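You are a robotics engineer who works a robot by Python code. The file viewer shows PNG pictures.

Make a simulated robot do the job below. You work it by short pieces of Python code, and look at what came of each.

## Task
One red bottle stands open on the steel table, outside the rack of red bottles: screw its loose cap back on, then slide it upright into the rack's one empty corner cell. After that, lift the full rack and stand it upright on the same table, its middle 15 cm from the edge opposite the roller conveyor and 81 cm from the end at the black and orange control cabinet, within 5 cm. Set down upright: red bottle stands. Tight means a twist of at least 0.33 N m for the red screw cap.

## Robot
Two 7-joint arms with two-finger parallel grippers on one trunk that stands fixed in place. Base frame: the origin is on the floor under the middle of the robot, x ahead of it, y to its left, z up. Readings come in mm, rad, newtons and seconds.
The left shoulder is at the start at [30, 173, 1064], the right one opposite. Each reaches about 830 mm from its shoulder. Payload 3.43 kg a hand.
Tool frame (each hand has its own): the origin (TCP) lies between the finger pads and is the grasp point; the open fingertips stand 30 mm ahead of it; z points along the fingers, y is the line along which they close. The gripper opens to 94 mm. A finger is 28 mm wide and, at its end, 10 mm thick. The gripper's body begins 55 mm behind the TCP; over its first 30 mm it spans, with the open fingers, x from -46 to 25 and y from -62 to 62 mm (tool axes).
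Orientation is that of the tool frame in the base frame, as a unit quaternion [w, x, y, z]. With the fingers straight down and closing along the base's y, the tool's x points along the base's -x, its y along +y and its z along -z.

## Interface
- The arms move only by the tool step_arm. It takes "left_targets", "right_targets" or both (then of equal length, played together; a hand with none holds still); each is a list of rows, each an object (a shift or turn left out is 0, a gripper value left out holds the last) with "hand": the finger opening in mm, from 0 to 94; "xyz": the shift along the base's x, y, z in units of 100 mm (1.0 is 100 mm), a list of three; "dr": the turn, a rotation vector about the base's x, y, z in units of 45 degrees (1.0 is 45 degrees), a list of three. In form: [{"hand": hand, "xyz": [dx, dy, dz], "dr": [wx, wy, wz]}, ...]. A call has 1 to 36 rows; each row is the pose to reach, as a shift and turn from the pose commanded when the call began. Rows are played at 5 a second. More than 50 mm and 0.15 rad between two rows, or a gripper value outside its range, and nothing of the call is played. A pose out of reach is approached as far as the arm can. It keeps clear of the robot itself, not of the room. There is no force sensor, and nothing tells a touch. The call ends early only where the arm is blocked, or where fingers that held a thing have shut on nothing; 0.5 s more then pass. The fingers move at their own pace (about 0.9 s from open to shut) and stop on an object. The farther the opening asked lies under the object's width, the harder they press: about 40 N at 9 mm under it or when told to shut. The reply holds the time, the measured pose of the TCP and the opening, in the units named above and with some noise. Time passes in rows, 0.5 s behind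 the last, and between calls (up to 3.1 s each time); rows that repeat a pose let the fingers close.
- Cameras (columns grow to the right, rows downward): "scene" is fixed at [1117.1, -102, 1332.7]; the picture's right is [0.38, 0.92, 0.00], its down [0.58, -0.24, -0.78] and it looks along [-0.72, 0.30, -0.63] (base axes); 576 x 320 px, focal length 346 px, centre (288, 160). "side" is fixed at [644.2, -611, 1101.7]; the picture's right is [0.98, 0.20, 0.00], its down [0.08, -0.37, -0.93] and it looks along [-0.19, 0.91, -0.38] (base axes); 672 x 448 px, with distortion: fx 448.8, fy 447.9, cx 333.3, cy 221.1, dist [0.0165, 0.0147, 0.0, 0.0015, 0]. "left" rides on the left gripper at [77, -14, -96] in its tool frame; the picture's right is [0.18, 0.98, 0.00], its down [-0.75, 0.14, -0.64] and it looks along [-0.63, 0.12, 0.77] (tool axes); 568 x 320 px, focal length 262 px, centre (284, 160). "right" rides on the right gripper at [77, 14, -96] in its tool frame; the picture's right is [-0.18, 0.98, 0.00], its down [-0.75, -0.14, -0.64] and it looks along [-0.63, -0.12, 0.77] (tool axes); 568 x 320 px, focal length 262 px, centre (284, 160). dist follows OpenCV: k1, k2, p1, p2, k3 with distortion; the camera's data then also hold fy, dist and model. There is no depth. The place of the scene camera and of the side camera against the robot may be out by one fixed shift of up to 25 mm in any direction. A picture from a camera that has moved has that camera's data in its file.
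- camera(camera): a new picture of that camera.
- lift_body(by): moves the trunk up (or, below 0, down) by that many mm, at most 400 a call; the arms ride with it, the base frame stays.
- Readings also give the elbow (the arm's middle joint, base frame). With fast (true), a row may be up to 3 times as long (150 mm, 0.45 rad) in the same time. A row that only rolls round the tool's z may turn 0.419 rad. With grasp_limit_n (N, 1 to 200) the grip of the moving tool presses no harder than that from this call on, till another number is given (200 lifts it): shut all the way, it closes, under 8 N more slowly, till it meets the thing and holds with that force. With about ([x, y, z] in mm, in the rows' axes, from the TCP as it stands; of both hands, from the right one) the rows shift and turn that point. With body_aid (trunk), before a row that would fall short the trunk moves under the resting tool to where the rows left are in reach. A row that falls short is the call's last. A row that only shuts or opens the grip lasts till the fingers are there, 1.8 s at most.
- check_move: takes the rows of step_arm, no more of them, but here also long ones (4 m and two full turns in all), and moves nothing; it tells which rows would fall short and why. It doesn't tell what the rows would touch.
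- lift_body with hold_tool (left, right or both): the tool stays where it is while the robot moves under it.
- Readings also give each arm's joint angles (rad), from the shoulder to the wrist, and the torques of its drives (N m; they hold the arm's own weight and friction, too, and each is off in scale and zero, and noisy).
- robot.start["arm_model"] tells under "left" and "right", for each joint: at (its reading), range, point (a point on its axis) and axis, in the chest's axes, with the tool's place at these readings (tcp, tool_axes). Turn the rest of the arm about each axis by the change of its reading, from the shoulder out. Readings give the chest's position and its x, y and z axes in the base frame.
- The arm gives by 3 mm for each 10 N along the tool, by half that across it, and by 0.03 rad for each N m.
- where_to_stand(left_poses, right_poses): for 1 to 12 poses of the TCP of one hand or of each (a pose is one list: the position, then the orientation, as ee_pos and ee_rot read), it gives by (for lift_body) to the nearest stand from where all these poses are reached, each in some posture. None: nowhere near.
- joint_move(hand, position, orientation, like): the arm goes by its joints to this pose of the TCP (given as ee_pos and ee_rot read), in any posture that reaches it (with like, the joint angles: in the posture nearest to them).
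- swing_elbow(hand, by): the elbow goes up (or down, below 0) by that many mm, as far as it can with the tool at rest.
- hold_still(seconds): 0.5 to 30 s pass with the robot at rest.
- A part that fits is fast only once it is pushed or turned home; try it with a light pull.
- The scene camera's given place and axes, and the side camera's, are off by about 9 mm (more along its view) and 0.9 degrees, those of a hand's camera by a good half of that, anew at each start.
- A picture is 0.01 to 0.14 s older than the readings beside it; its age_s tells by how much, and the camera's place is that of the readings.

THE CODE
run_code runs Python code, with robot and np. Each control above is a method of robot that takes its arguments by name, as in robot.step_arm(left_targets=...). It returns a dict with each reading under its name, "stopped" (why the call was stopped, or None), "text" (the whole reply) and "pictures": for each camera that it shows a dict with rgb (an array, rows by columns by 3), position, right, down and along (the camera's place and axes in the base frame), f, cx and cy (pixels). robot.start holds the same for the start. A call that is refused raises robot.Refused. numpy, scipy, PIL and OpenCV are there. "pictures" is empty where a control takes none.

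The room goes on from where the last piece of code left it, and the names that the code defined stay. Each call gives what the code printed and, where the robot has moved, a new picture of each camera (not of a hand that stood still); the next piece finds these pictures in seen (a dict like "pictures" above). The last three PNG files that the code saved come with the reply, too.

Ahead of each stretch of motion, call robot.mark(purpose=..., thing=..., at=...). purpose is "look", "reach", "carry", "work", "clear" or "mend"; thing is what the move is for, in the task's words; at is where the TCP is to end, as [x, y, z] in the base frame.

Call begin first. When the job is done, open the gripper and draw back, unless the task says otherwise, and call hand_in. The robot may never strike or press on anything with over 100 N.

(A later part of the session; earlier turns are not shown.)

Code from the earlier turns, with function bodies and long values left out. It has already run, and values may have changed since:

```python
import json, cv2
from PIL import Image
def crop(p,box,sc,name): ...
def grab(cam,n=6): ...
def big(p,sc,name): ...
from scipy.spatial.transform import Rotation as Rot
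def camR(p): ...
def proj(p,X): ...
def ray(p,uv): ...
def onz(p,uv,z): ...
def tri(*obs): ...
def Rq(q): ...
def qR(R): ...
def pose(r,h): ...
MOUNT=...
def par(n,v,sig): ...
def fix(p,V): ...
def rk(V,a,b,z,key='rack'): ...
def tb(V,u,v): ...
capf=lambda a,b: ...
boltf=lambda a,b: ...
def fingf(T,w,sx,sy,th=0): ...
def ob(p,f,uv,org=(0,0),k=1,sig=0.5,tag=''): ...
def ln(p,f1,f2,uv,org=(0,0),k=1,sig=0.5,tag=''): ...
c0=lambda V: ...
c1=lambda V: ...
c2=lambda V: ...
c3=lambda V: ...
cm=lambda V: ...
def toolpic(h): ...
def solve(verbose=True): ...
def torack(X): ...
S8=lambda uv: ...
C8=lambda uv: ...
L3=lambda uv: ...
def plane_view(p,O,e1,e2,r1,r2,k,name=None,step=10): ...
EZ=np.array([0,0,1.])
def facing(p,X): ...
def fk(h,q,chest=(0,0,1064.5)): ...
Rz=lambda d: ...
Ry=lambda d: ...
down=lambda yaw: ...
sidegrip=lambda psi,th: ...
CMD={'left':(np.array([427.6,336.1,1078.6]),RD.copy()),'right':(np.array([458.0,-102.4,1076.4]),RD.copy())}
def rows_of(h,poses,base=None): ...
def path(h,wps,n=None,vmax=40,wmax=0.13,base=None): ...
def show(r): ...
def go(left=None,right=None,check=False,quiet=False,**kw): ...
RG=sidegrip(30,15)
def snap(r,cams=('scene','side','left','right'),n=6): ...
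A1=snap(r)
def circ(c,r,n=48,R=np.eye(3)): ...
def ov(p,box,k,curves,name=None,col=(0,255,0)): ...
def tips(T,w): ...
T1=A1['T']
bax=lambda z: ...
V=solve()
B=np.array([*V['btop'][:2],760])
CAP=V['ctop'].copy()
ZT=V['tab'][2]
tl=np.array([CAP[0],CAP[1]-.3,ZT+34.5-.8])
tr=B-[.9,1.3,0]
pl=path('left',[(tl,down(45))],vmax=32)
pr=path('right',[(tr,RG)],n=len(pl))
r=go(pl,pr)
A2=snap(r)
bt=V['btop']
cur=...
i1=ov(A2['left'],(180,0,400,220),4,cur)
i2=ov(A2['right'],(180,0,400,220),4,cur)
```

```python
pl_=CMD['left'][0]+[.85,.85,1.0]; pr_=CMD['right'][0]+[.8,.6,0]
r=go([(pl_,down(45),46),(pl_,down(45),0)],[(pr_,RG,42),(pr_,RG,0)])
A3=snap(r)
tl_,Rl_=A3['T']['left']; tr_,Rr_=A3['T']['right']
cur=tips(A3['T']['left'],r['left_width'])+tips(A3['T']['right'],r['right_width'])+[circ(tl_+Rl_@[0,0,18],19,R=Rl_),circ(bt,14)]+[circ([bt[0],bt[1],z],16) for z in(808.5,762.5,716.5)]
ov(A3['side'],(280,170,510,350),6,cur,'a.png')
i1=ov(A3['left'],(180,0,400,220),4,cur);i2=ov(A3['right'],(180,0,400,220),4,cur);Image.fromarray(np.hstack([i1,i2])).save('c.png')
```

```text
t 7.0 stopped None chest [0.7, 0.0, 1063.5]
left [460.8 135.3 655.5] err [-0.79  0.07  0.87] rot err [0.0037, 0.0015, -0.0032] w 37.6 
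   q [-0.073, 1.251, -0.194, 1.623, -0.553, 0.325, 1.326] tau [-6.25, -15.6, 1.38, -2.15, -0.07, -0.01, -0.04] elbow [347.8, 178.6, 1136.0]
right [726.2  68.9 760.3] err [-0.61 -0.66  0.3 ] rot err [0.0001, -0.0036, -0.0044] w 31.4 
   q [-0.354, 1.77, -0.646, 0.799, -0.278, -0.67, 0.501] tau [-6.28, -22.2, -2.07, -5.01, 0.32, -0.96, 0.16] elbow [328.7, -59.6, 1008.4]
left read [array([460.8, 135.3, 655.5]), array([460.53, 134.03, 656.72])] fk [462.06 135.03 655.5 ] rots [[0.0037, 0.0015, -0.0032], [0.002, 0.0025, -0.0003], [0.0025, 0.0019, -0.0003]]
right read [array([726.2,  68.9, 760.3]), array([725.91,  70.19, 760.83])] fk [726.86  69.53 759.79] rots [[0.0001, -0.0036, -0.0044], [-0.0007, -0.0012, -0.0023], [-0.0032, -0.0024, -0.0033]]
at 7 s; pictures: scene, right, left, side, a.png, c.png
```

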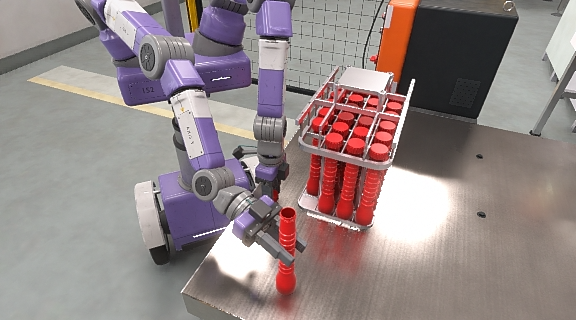

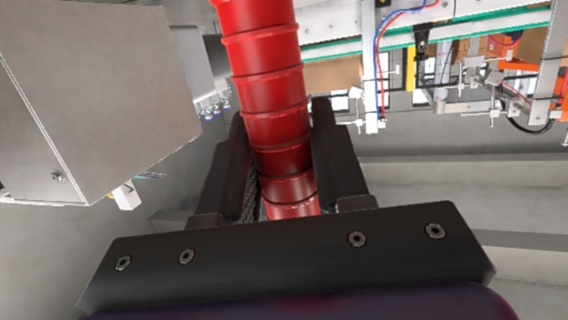

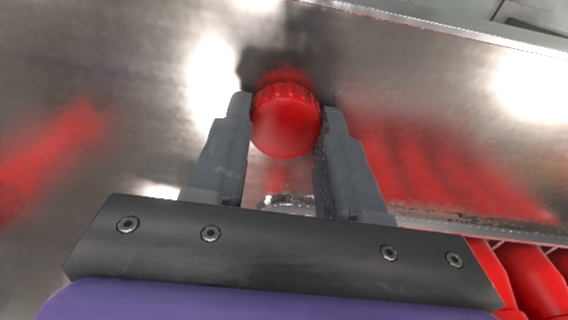

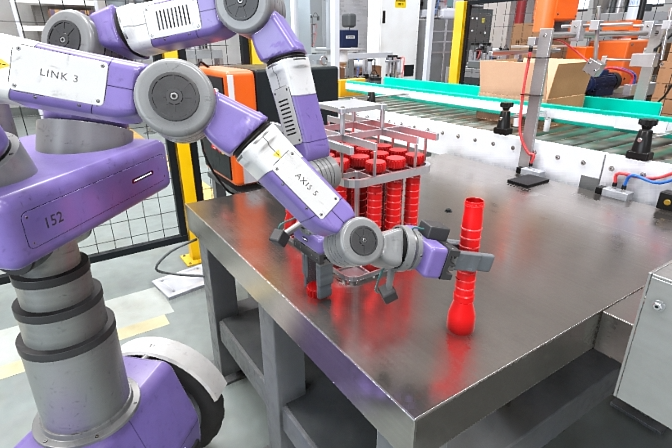

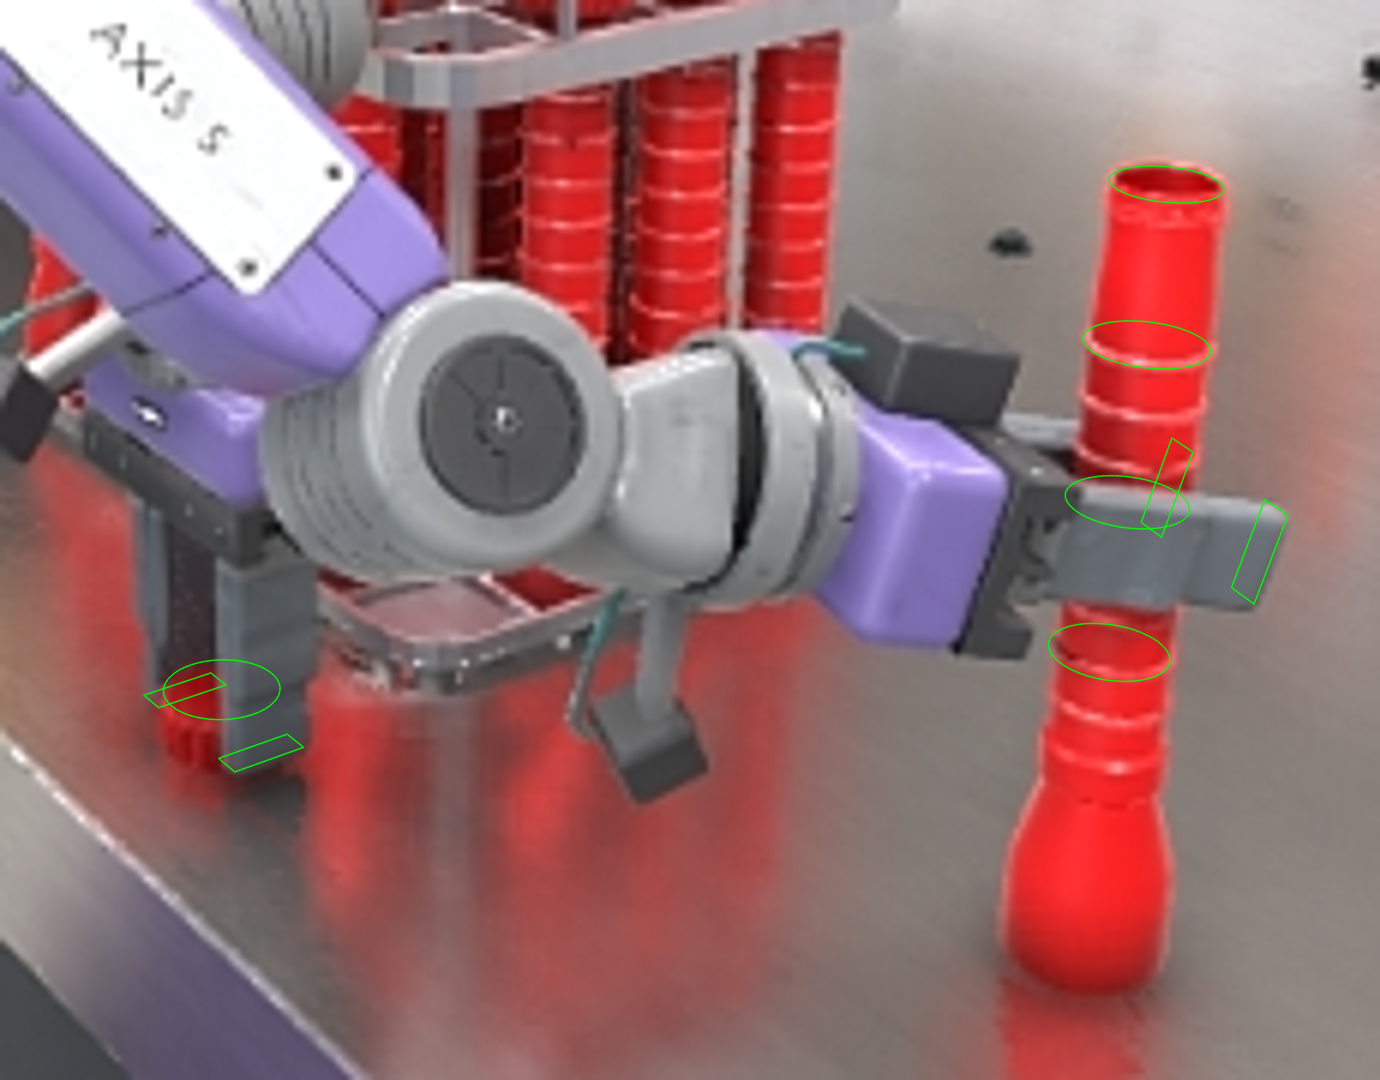

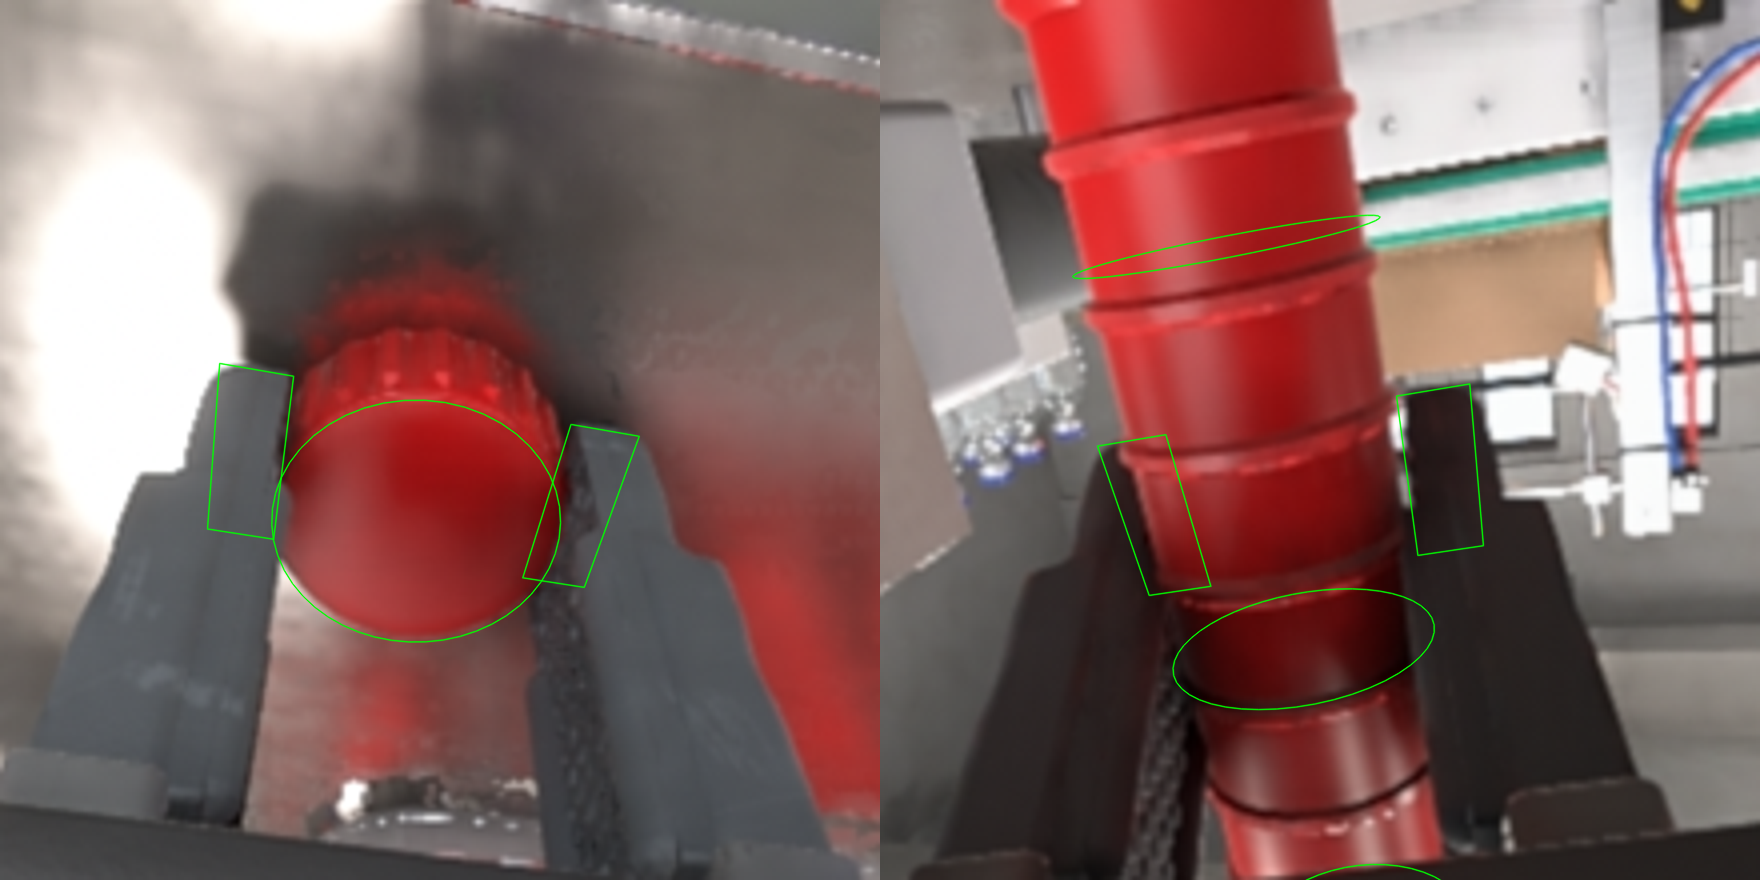

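```python
RW=sidegrip(45,15)
pl=path('left',[((461,133,850),down(70)),((520,105,925),down(100)),((590,70,908),down(128))])
p0=CMD['right'][0]
pr=path('right',[(p0+[-8,0,12],RG),((600,70,772),RW),((590,70,760.3),RW)],n=len(pl))
print(len(pl)); c=go(pl,pr,check=True)
assert 'every row' in c['text']
robot.mark(purpose='carry',thing='red screw cap to the top of the red bottle, the bottle within its reach',at=[590,70,908])
r=go(pl,pr)
A4=snap(r)
BinR=lambda z:Rr_.T@(np.array([bt[0],bt[1],z])-tr_)
def cur_both(A):
    tl,Rl=A['T']['left']; t,R=A['T']['right']
    return [circ(tl+Rl@[0,0,20],19,R=Rl),circ(tl+Rl@[0,0,36.5],19,R=Rl)]+[circ(t+R@BinR(z),rr,R=R@Rr_.T) for z,rr in((853,14),(808.5,16),(716.5,16),(640,22.5))]
def view(A):
    cur=cur_both(A); ims=[]
    for c,k,hw,hh in(('side',12,25,30),('scene',15,20,24),('left',4,75,90)):
        u,v=proj(fix(A[c],V),[590,70,862])[0].astype(int); v=max(v,hh); box=(u-hw,v-hh,u+hw,v+hh)
        ims.append(np.vstack([ov(A[c],box,k,cur),ov(A[c],box,k,[])]))
    Image.fromarray(np.hstack(ims)).save('a.png')
view(A4); print('top pred',A4['T']['right'][0]+A4['T']['right'][1]@BinR(853))
```

```text
15
every row is in reach
t 10.4 stopped None chest [0.3, -0.2, 1064.5]
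left [589.5  70.9 906.9] err [-0.5  0.9 -1.1] rot err [-0.0018, -0.0036, 0.0008] w 37.6 
   q [-0.382, 1.079, -0.384, 1.059, -0.005, 1.1, 2.421] tau [-7.14, -17.72, -0.12, -5.29, -0.03, -0.07, -0.13] elbow [311.6, 121.6, 1215.2]
right [589.4  69.7 760.7] err [-0.6 -0.3  0.4] rot err [-0.0021, -0.0001, -0.0003] w 31.4 
   q [-0.529, 1.593, -0.653, 1.513, -0.417, -1.229, 0.415] tau [-5.32, -19.44, -3.02, -2.78, 0.34, -1.04, 0.17] elbow [320.1, -27.8, 1085.2]
left read [array([589.5,  70.9, 906.9]), array([589.77,  70.64, 908.1 ])] fk [590.38  69.53 906.5 ] rots [[-0.0018, -0.0036, 0.0008], [-0.0031, -0.0023, 0.0022], [-0.0034, -0.0012, 0.0022]]
right read [array([589.4,  69.7, 760.7]), array([589.24,  69.56, 760.88])] fk [590.71  70.94 761.35] rots [[-0.0021, -0.0001, -0.0003], [-0.0032, 0.0014, -0.003], [-0.0028, -0.0016, -0.0018]]
top pred [590.24  70.82 853.22]
at 10 s; pictures: scene, right, left, side, a.png
```

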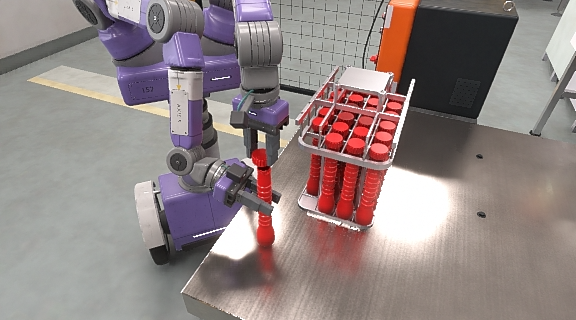

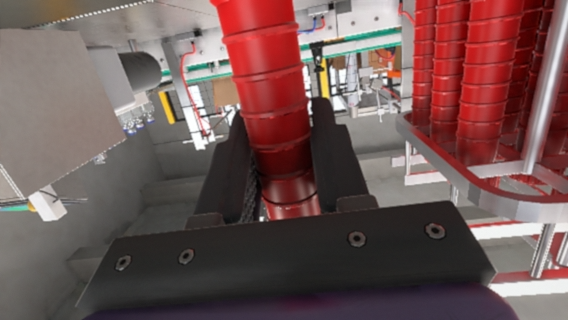

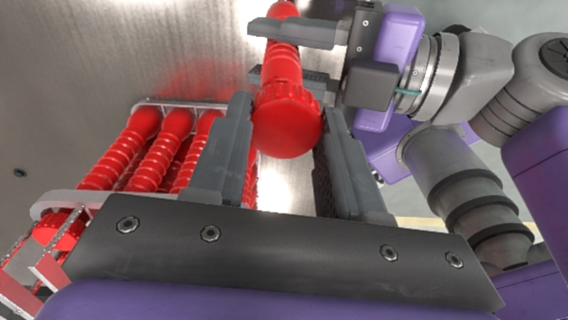

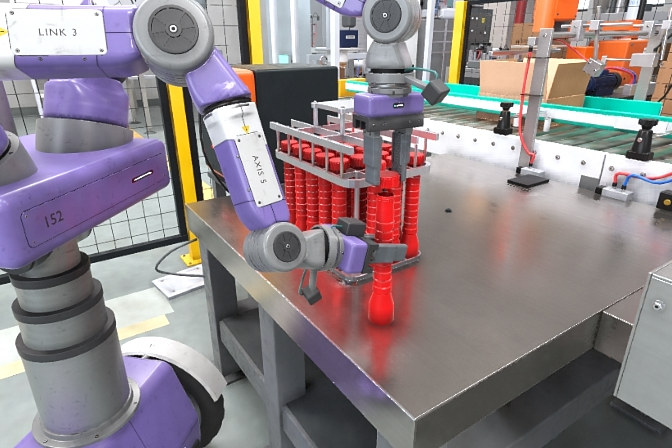

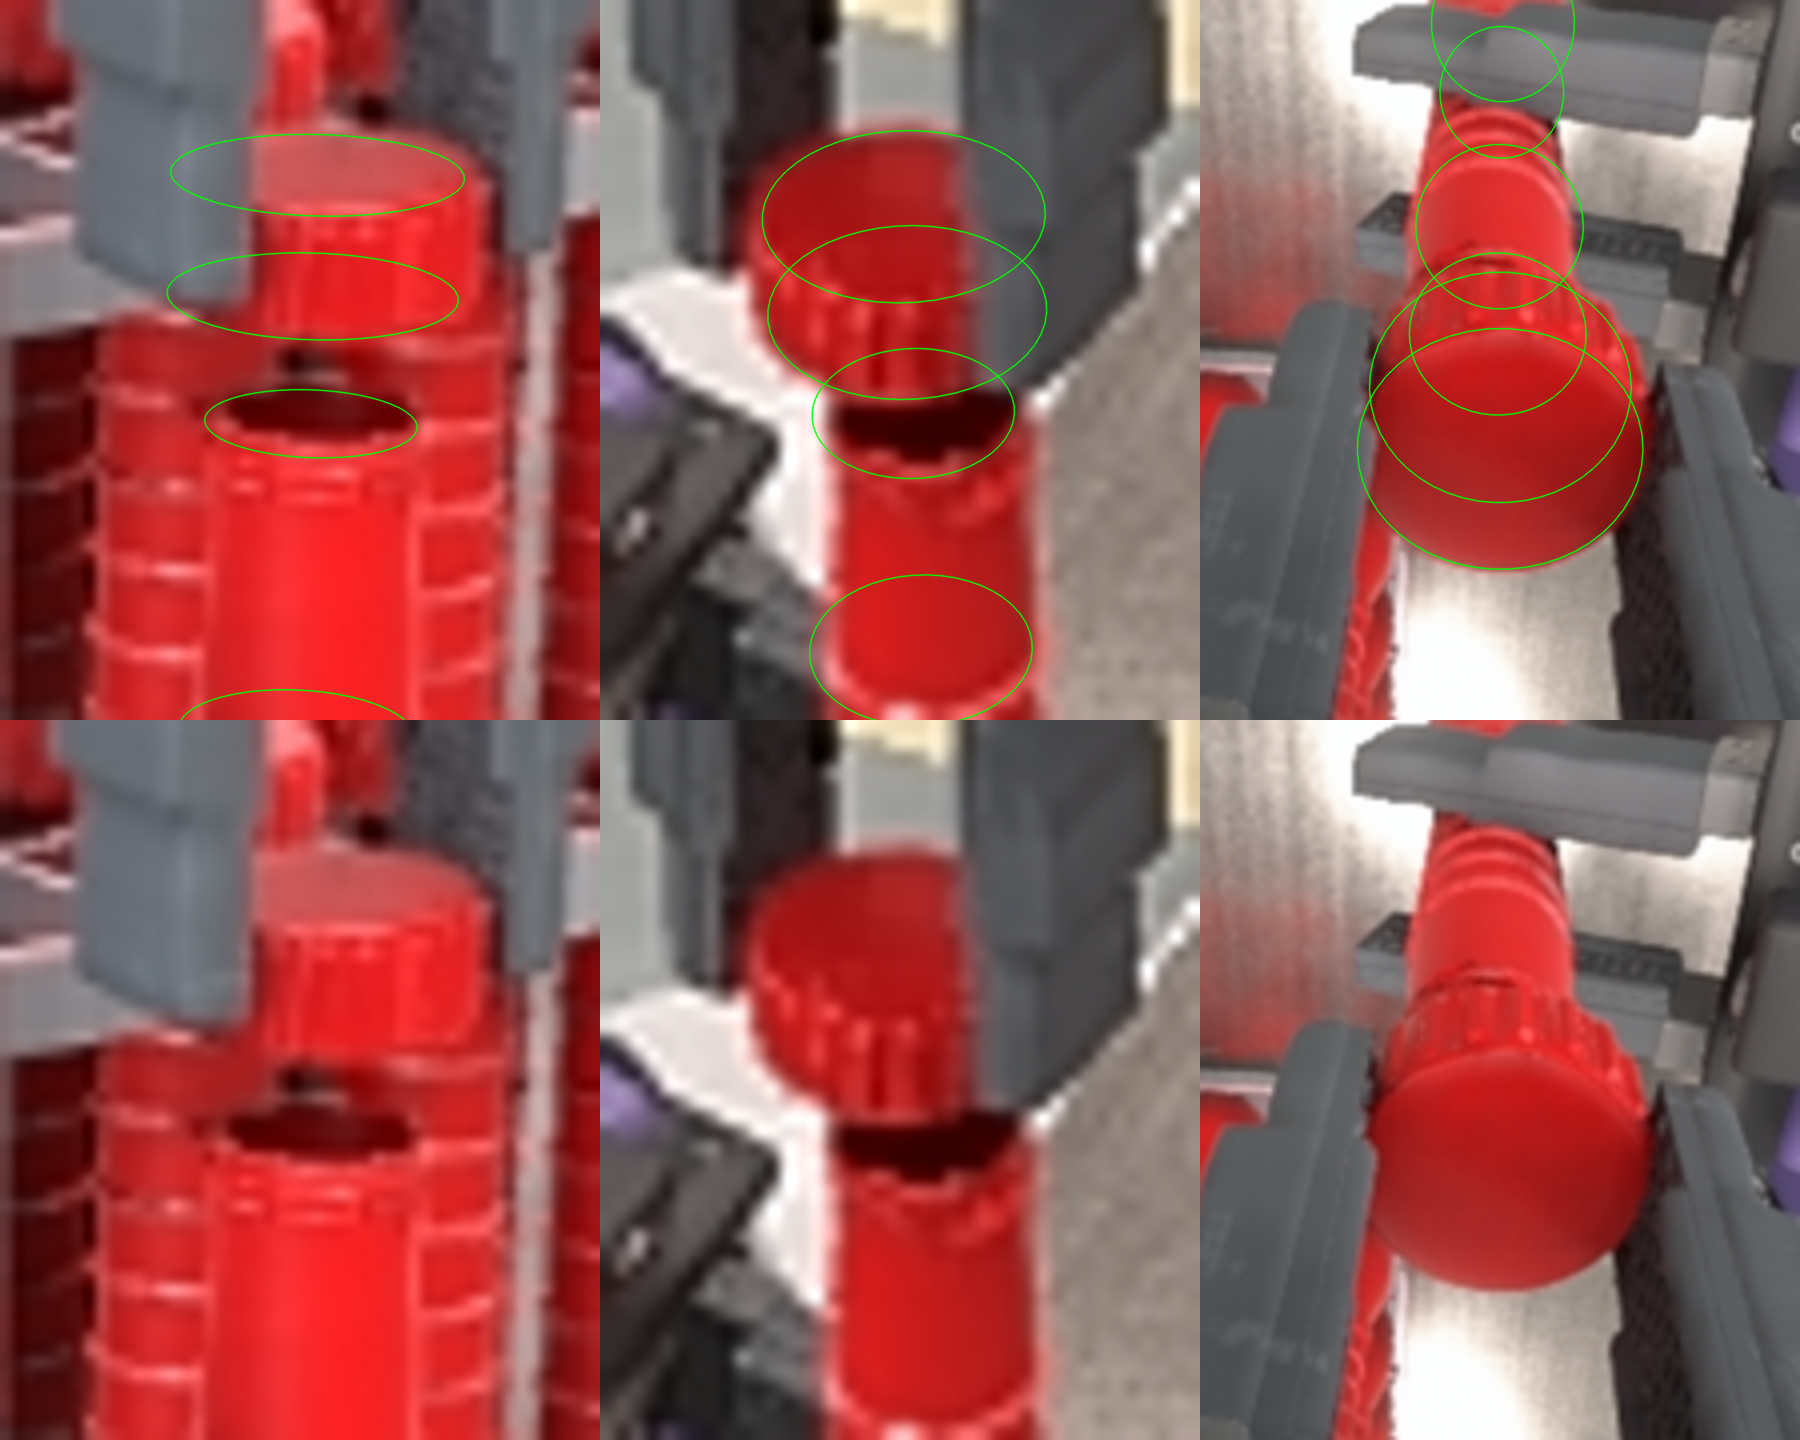

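```python
ims=[]
O=np.array([590,70,0.])
for c in('side','scene'):
    q=fix(A4[c],V); e=facing(q,O); print(c,e); ims.append(plane_view(q,O,e,EZ,(-40,40),(600,910),4))
ims.append(np.vstack([ov(A3['right'],(200,0,380,155),4,[]),ov(A4['right'],(200,0,380,155),4,cur_both(A4))]))
Image.fromarray(np.hstack(ims)).save('a.png')
q=fix(A4['left'],V)
Image.fromarray(np.hstack([plane_view(q,[590,70,z],np.array([1.,0,0]),np.array([0,1.,0]),(-30,30),(-30,30),10,step=5) for z in(887.5,809,793.5)])).save('b.png')
```

```text
side [ 1.    0.07 -0.  ]
scene [ 0.31  0.95 -0.  ]
at 10 s; pictures: a.png, b.png
```

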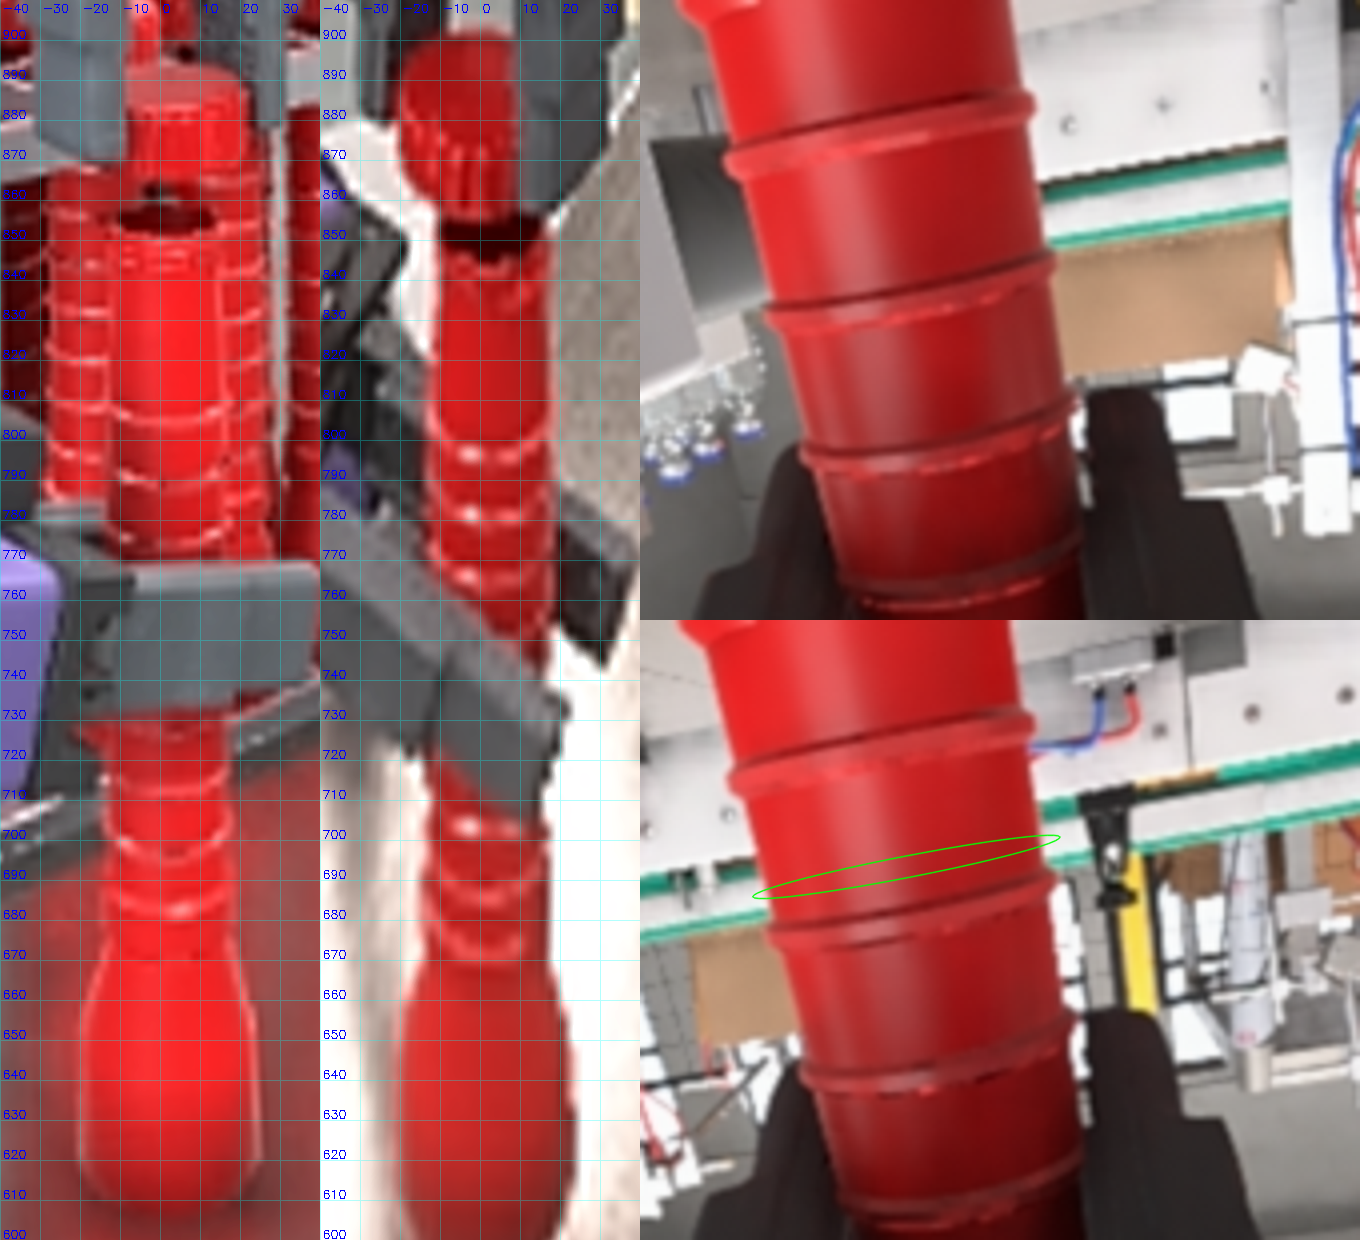

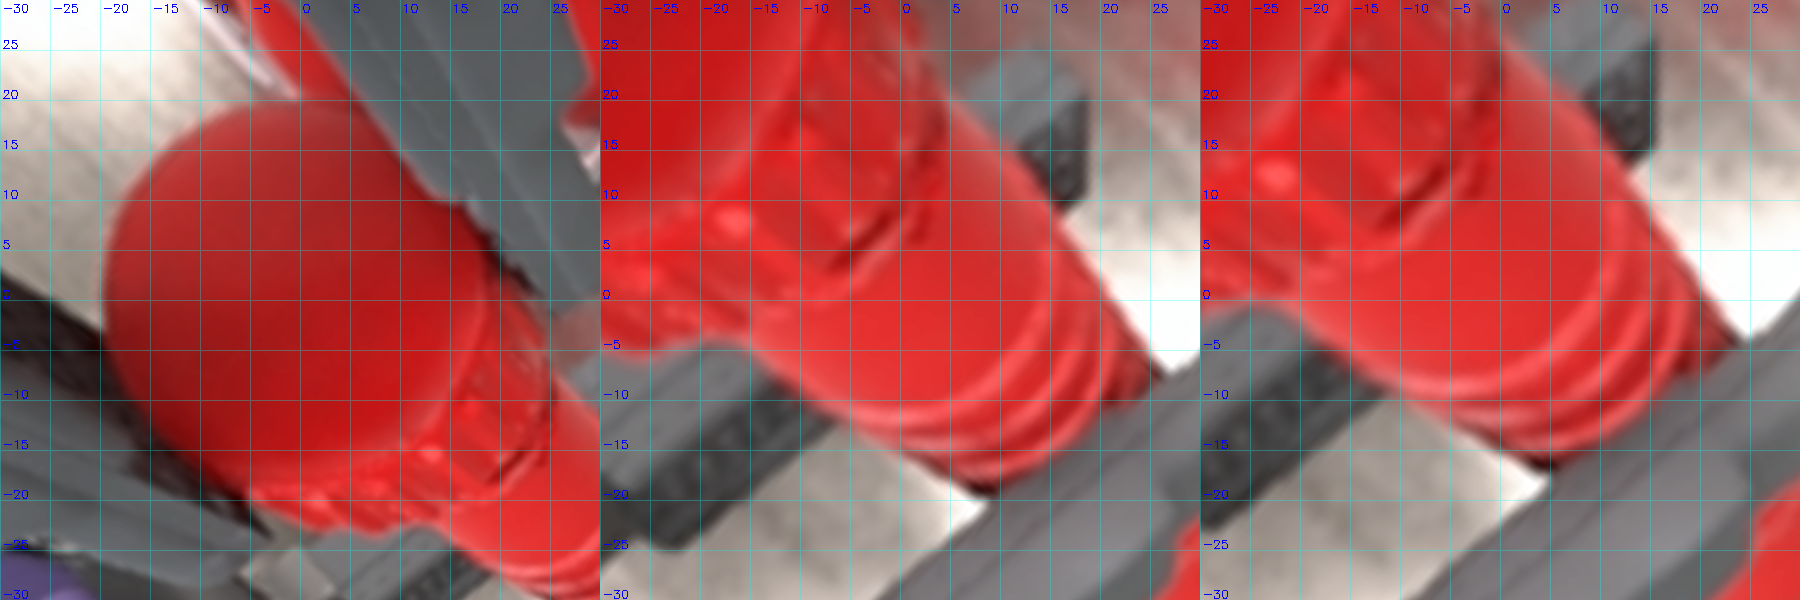

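```python
WX=np.array([590.3,72.7]); yaw=150
robot.mark(purpose='carry',thing='red screw cap onto the mouth of the red bottle',at=[*WX,879])
pl=[((*WX,903),down(136)),((*WX,898),down(144)),((*WX,894),down(yaw))]+[((*WX,z),down(yaw)) for z in(890,886,883,881,879)]
r=go(pl)
A5=snap(r,('scene','side','left')); view(A5)
```

```text
t 12.5 stopped None chest [0.3, -0.2, 1064.6]
left [588.9  72.6 879.1] err [-1.4 -0.1  0.1] rot err [-0.0049, -0.0028, -0.0003] w 37.6 
   q [-0.4, 1.131, -0.463, 1.077, 0.089, 1.044, 2.749] tau [-6.65, -17.92, -0.74, -5.57, -0.17, -0.19, -0.13] elbow [317.0, 115.0, 1202.0]
right [589.9  70.1 761. ] err [-0.1  0.1  0.7] rot err [0.0003, 0.0005, -0.0043] w 31.4 
   q [-0.527, 1.593, -0.651, 1.511, -0.417, -1.227, 0.417] tau [-4.88, -18.16, -2.89, -2.64, 0.31, -0.73, 0.04] elbow [320.1, -27.8, 1085.2]
left read [array([588.9,  72.6, 879.1]), array([588.83,  73.49, 878.95])] fk [589.99  71.97 878.46] rots [[-0.0049, -0.0028, -0.0003], [-0.0068, -0.0009, 0.0031], [-0.0054, 0.0, 0.0011]]
right read [array([589.9,  70.1, 761. ])] fk [591.12  70.85 761.13] rots [[0.0003, 0.0005, -0.0043], [-0.0003, 0.0009, -0.004]]
at 12 s; pictures: scene, left, side, a.png
```

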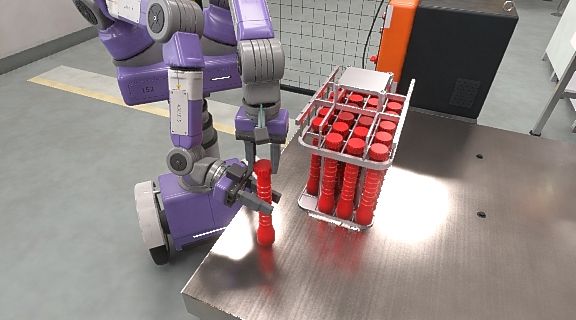

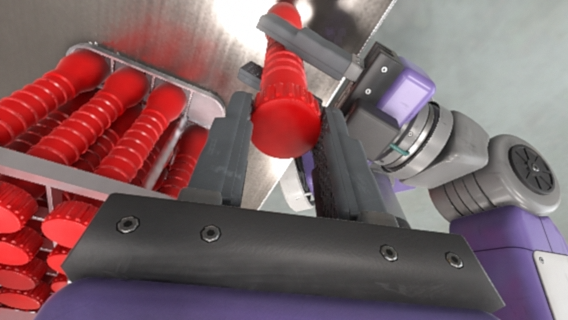

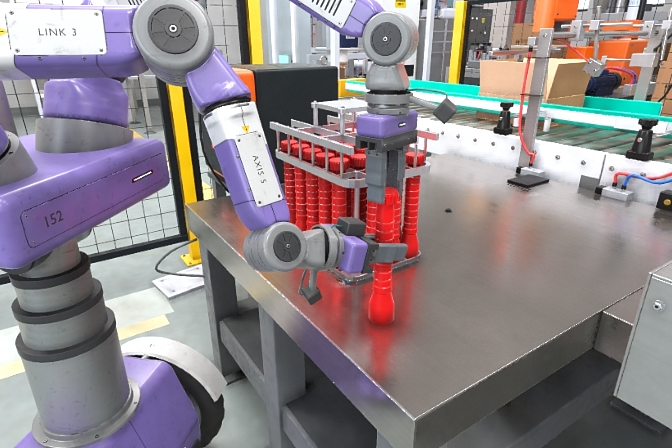

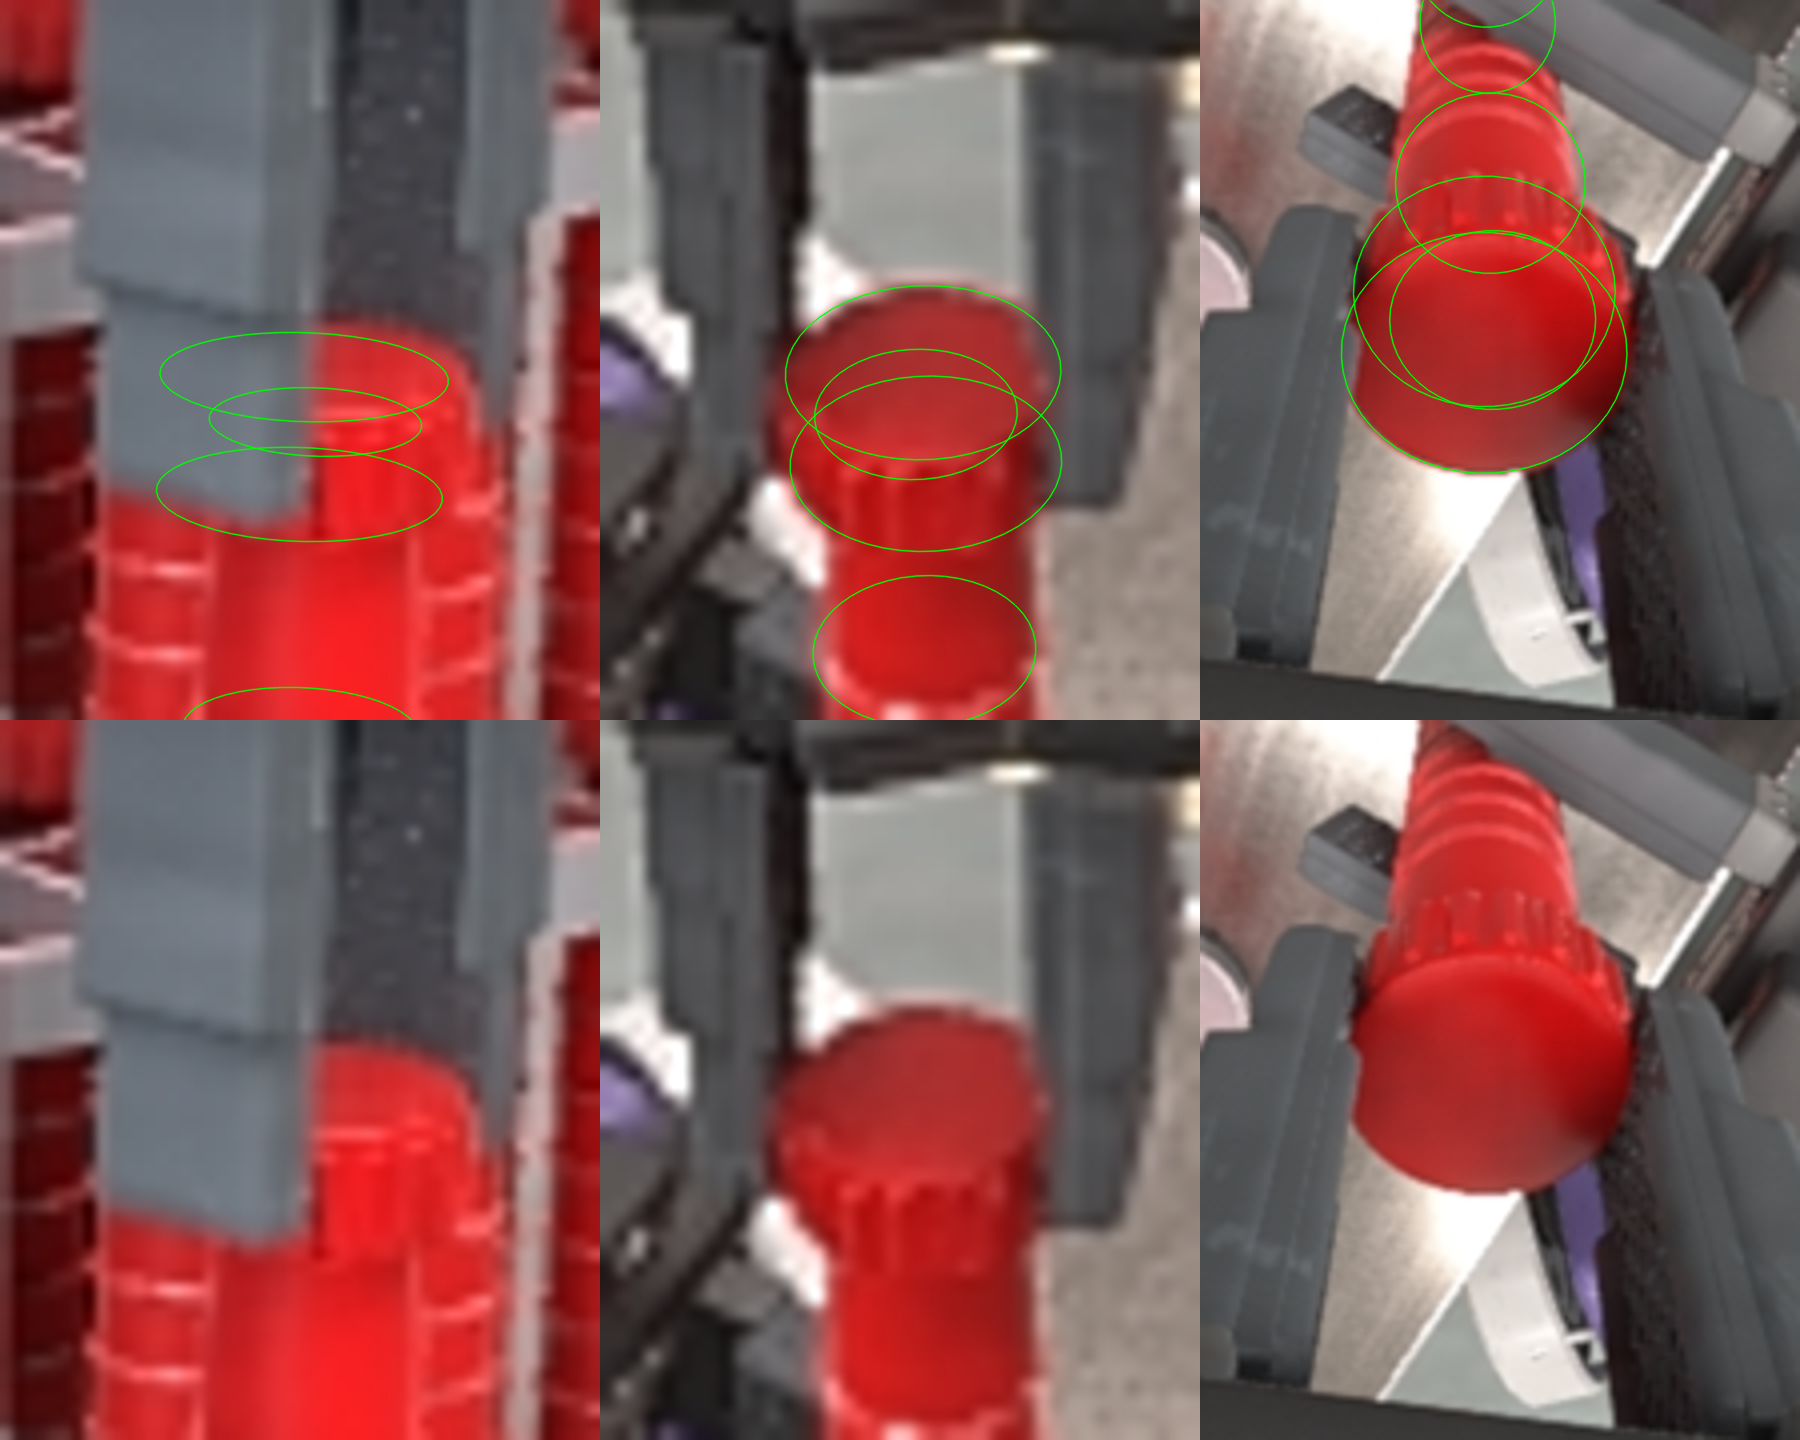

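```python
robot.mark(purpose='work',thing='red screw cap: screw it on clockwise until tight',at=[*WX,873])
def screw(dyaw,z1,step=20,pre=None):
    global yaw
    n=int(np.ceil(abs(dyaw)/step)); z0=CMD['left'][0][2] if pre is None else pre
    pl=([] if pre is None else [((*WX,pre),down(yaw))])+[((*WX,z0+(z1-z0)*(i+1)/n),down(yaw+dyaw*(i+1)/n)) for i in range(n)]
    r=go(pl); yaw+=dyaw; return r
WX=np.array([590.8,72.7])
r=screw(-240,874.5,pre=876.3)
A6=snap(r); view(A6)
Image.fromarray(np.hstack([ov(A4['right'],(200,0,380,230),4,[]),ov(A6['right'],(200,0,380,230),4,[])])).save('b.png')
```

```text
t 15.6 stopped None chest [-0.5, -0.8, 1066.3]
left [590.4  72.9 875.4] err [-0.4  0.2  0.9] rot err [-0.0099, -0.0099, -0.0028] w 37.6 
   q [0.005, 1.117, 0.374, 1.08, -0.747, 1.159, -1.026] tau [-5.64, -17.19, 2.02, -3.1, -0.57, 0.7, -0.14] elbow [334.4, 200.7, 1173.0]
right [590.6  71.5 759.8] err [ 0.6  1.5 -0.5] rot err [-0.0062, 0.0056, -0.0023] w 31.3 
   q [-0.531, 1.592, -0.651, 1.513, -0.419, -1.218, 0.419] tau [-4.29, -21.0, -4.29, -3.39, 0.97, -1.36, 0.09] elbow [317.2, -24.8, 1080.1]
left read [array([590.4,  72.9, 875.4]), array([589.03,  71.11, 875.04])] fk [590.42  70.49 878.  ] rots [[-0.0099, -0.0099, -0.0028], [-0.007, -0.0069, -0.0017], [-0.0086, -0.0081, -0.0037]]
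right read [array([590.6,  71.5, 759.8]), array([590.2 ,  70.54, 759.77])] fk [589.59  71.27 761.86] rots [[-0.0062, 0.0056, -0.0023], [-0.0059, 0.0061, -0.0034], [-0.0064, 0.0073, -0.0034]]
at 16 s; pictures: scene, left, side, a.png, b.png
```

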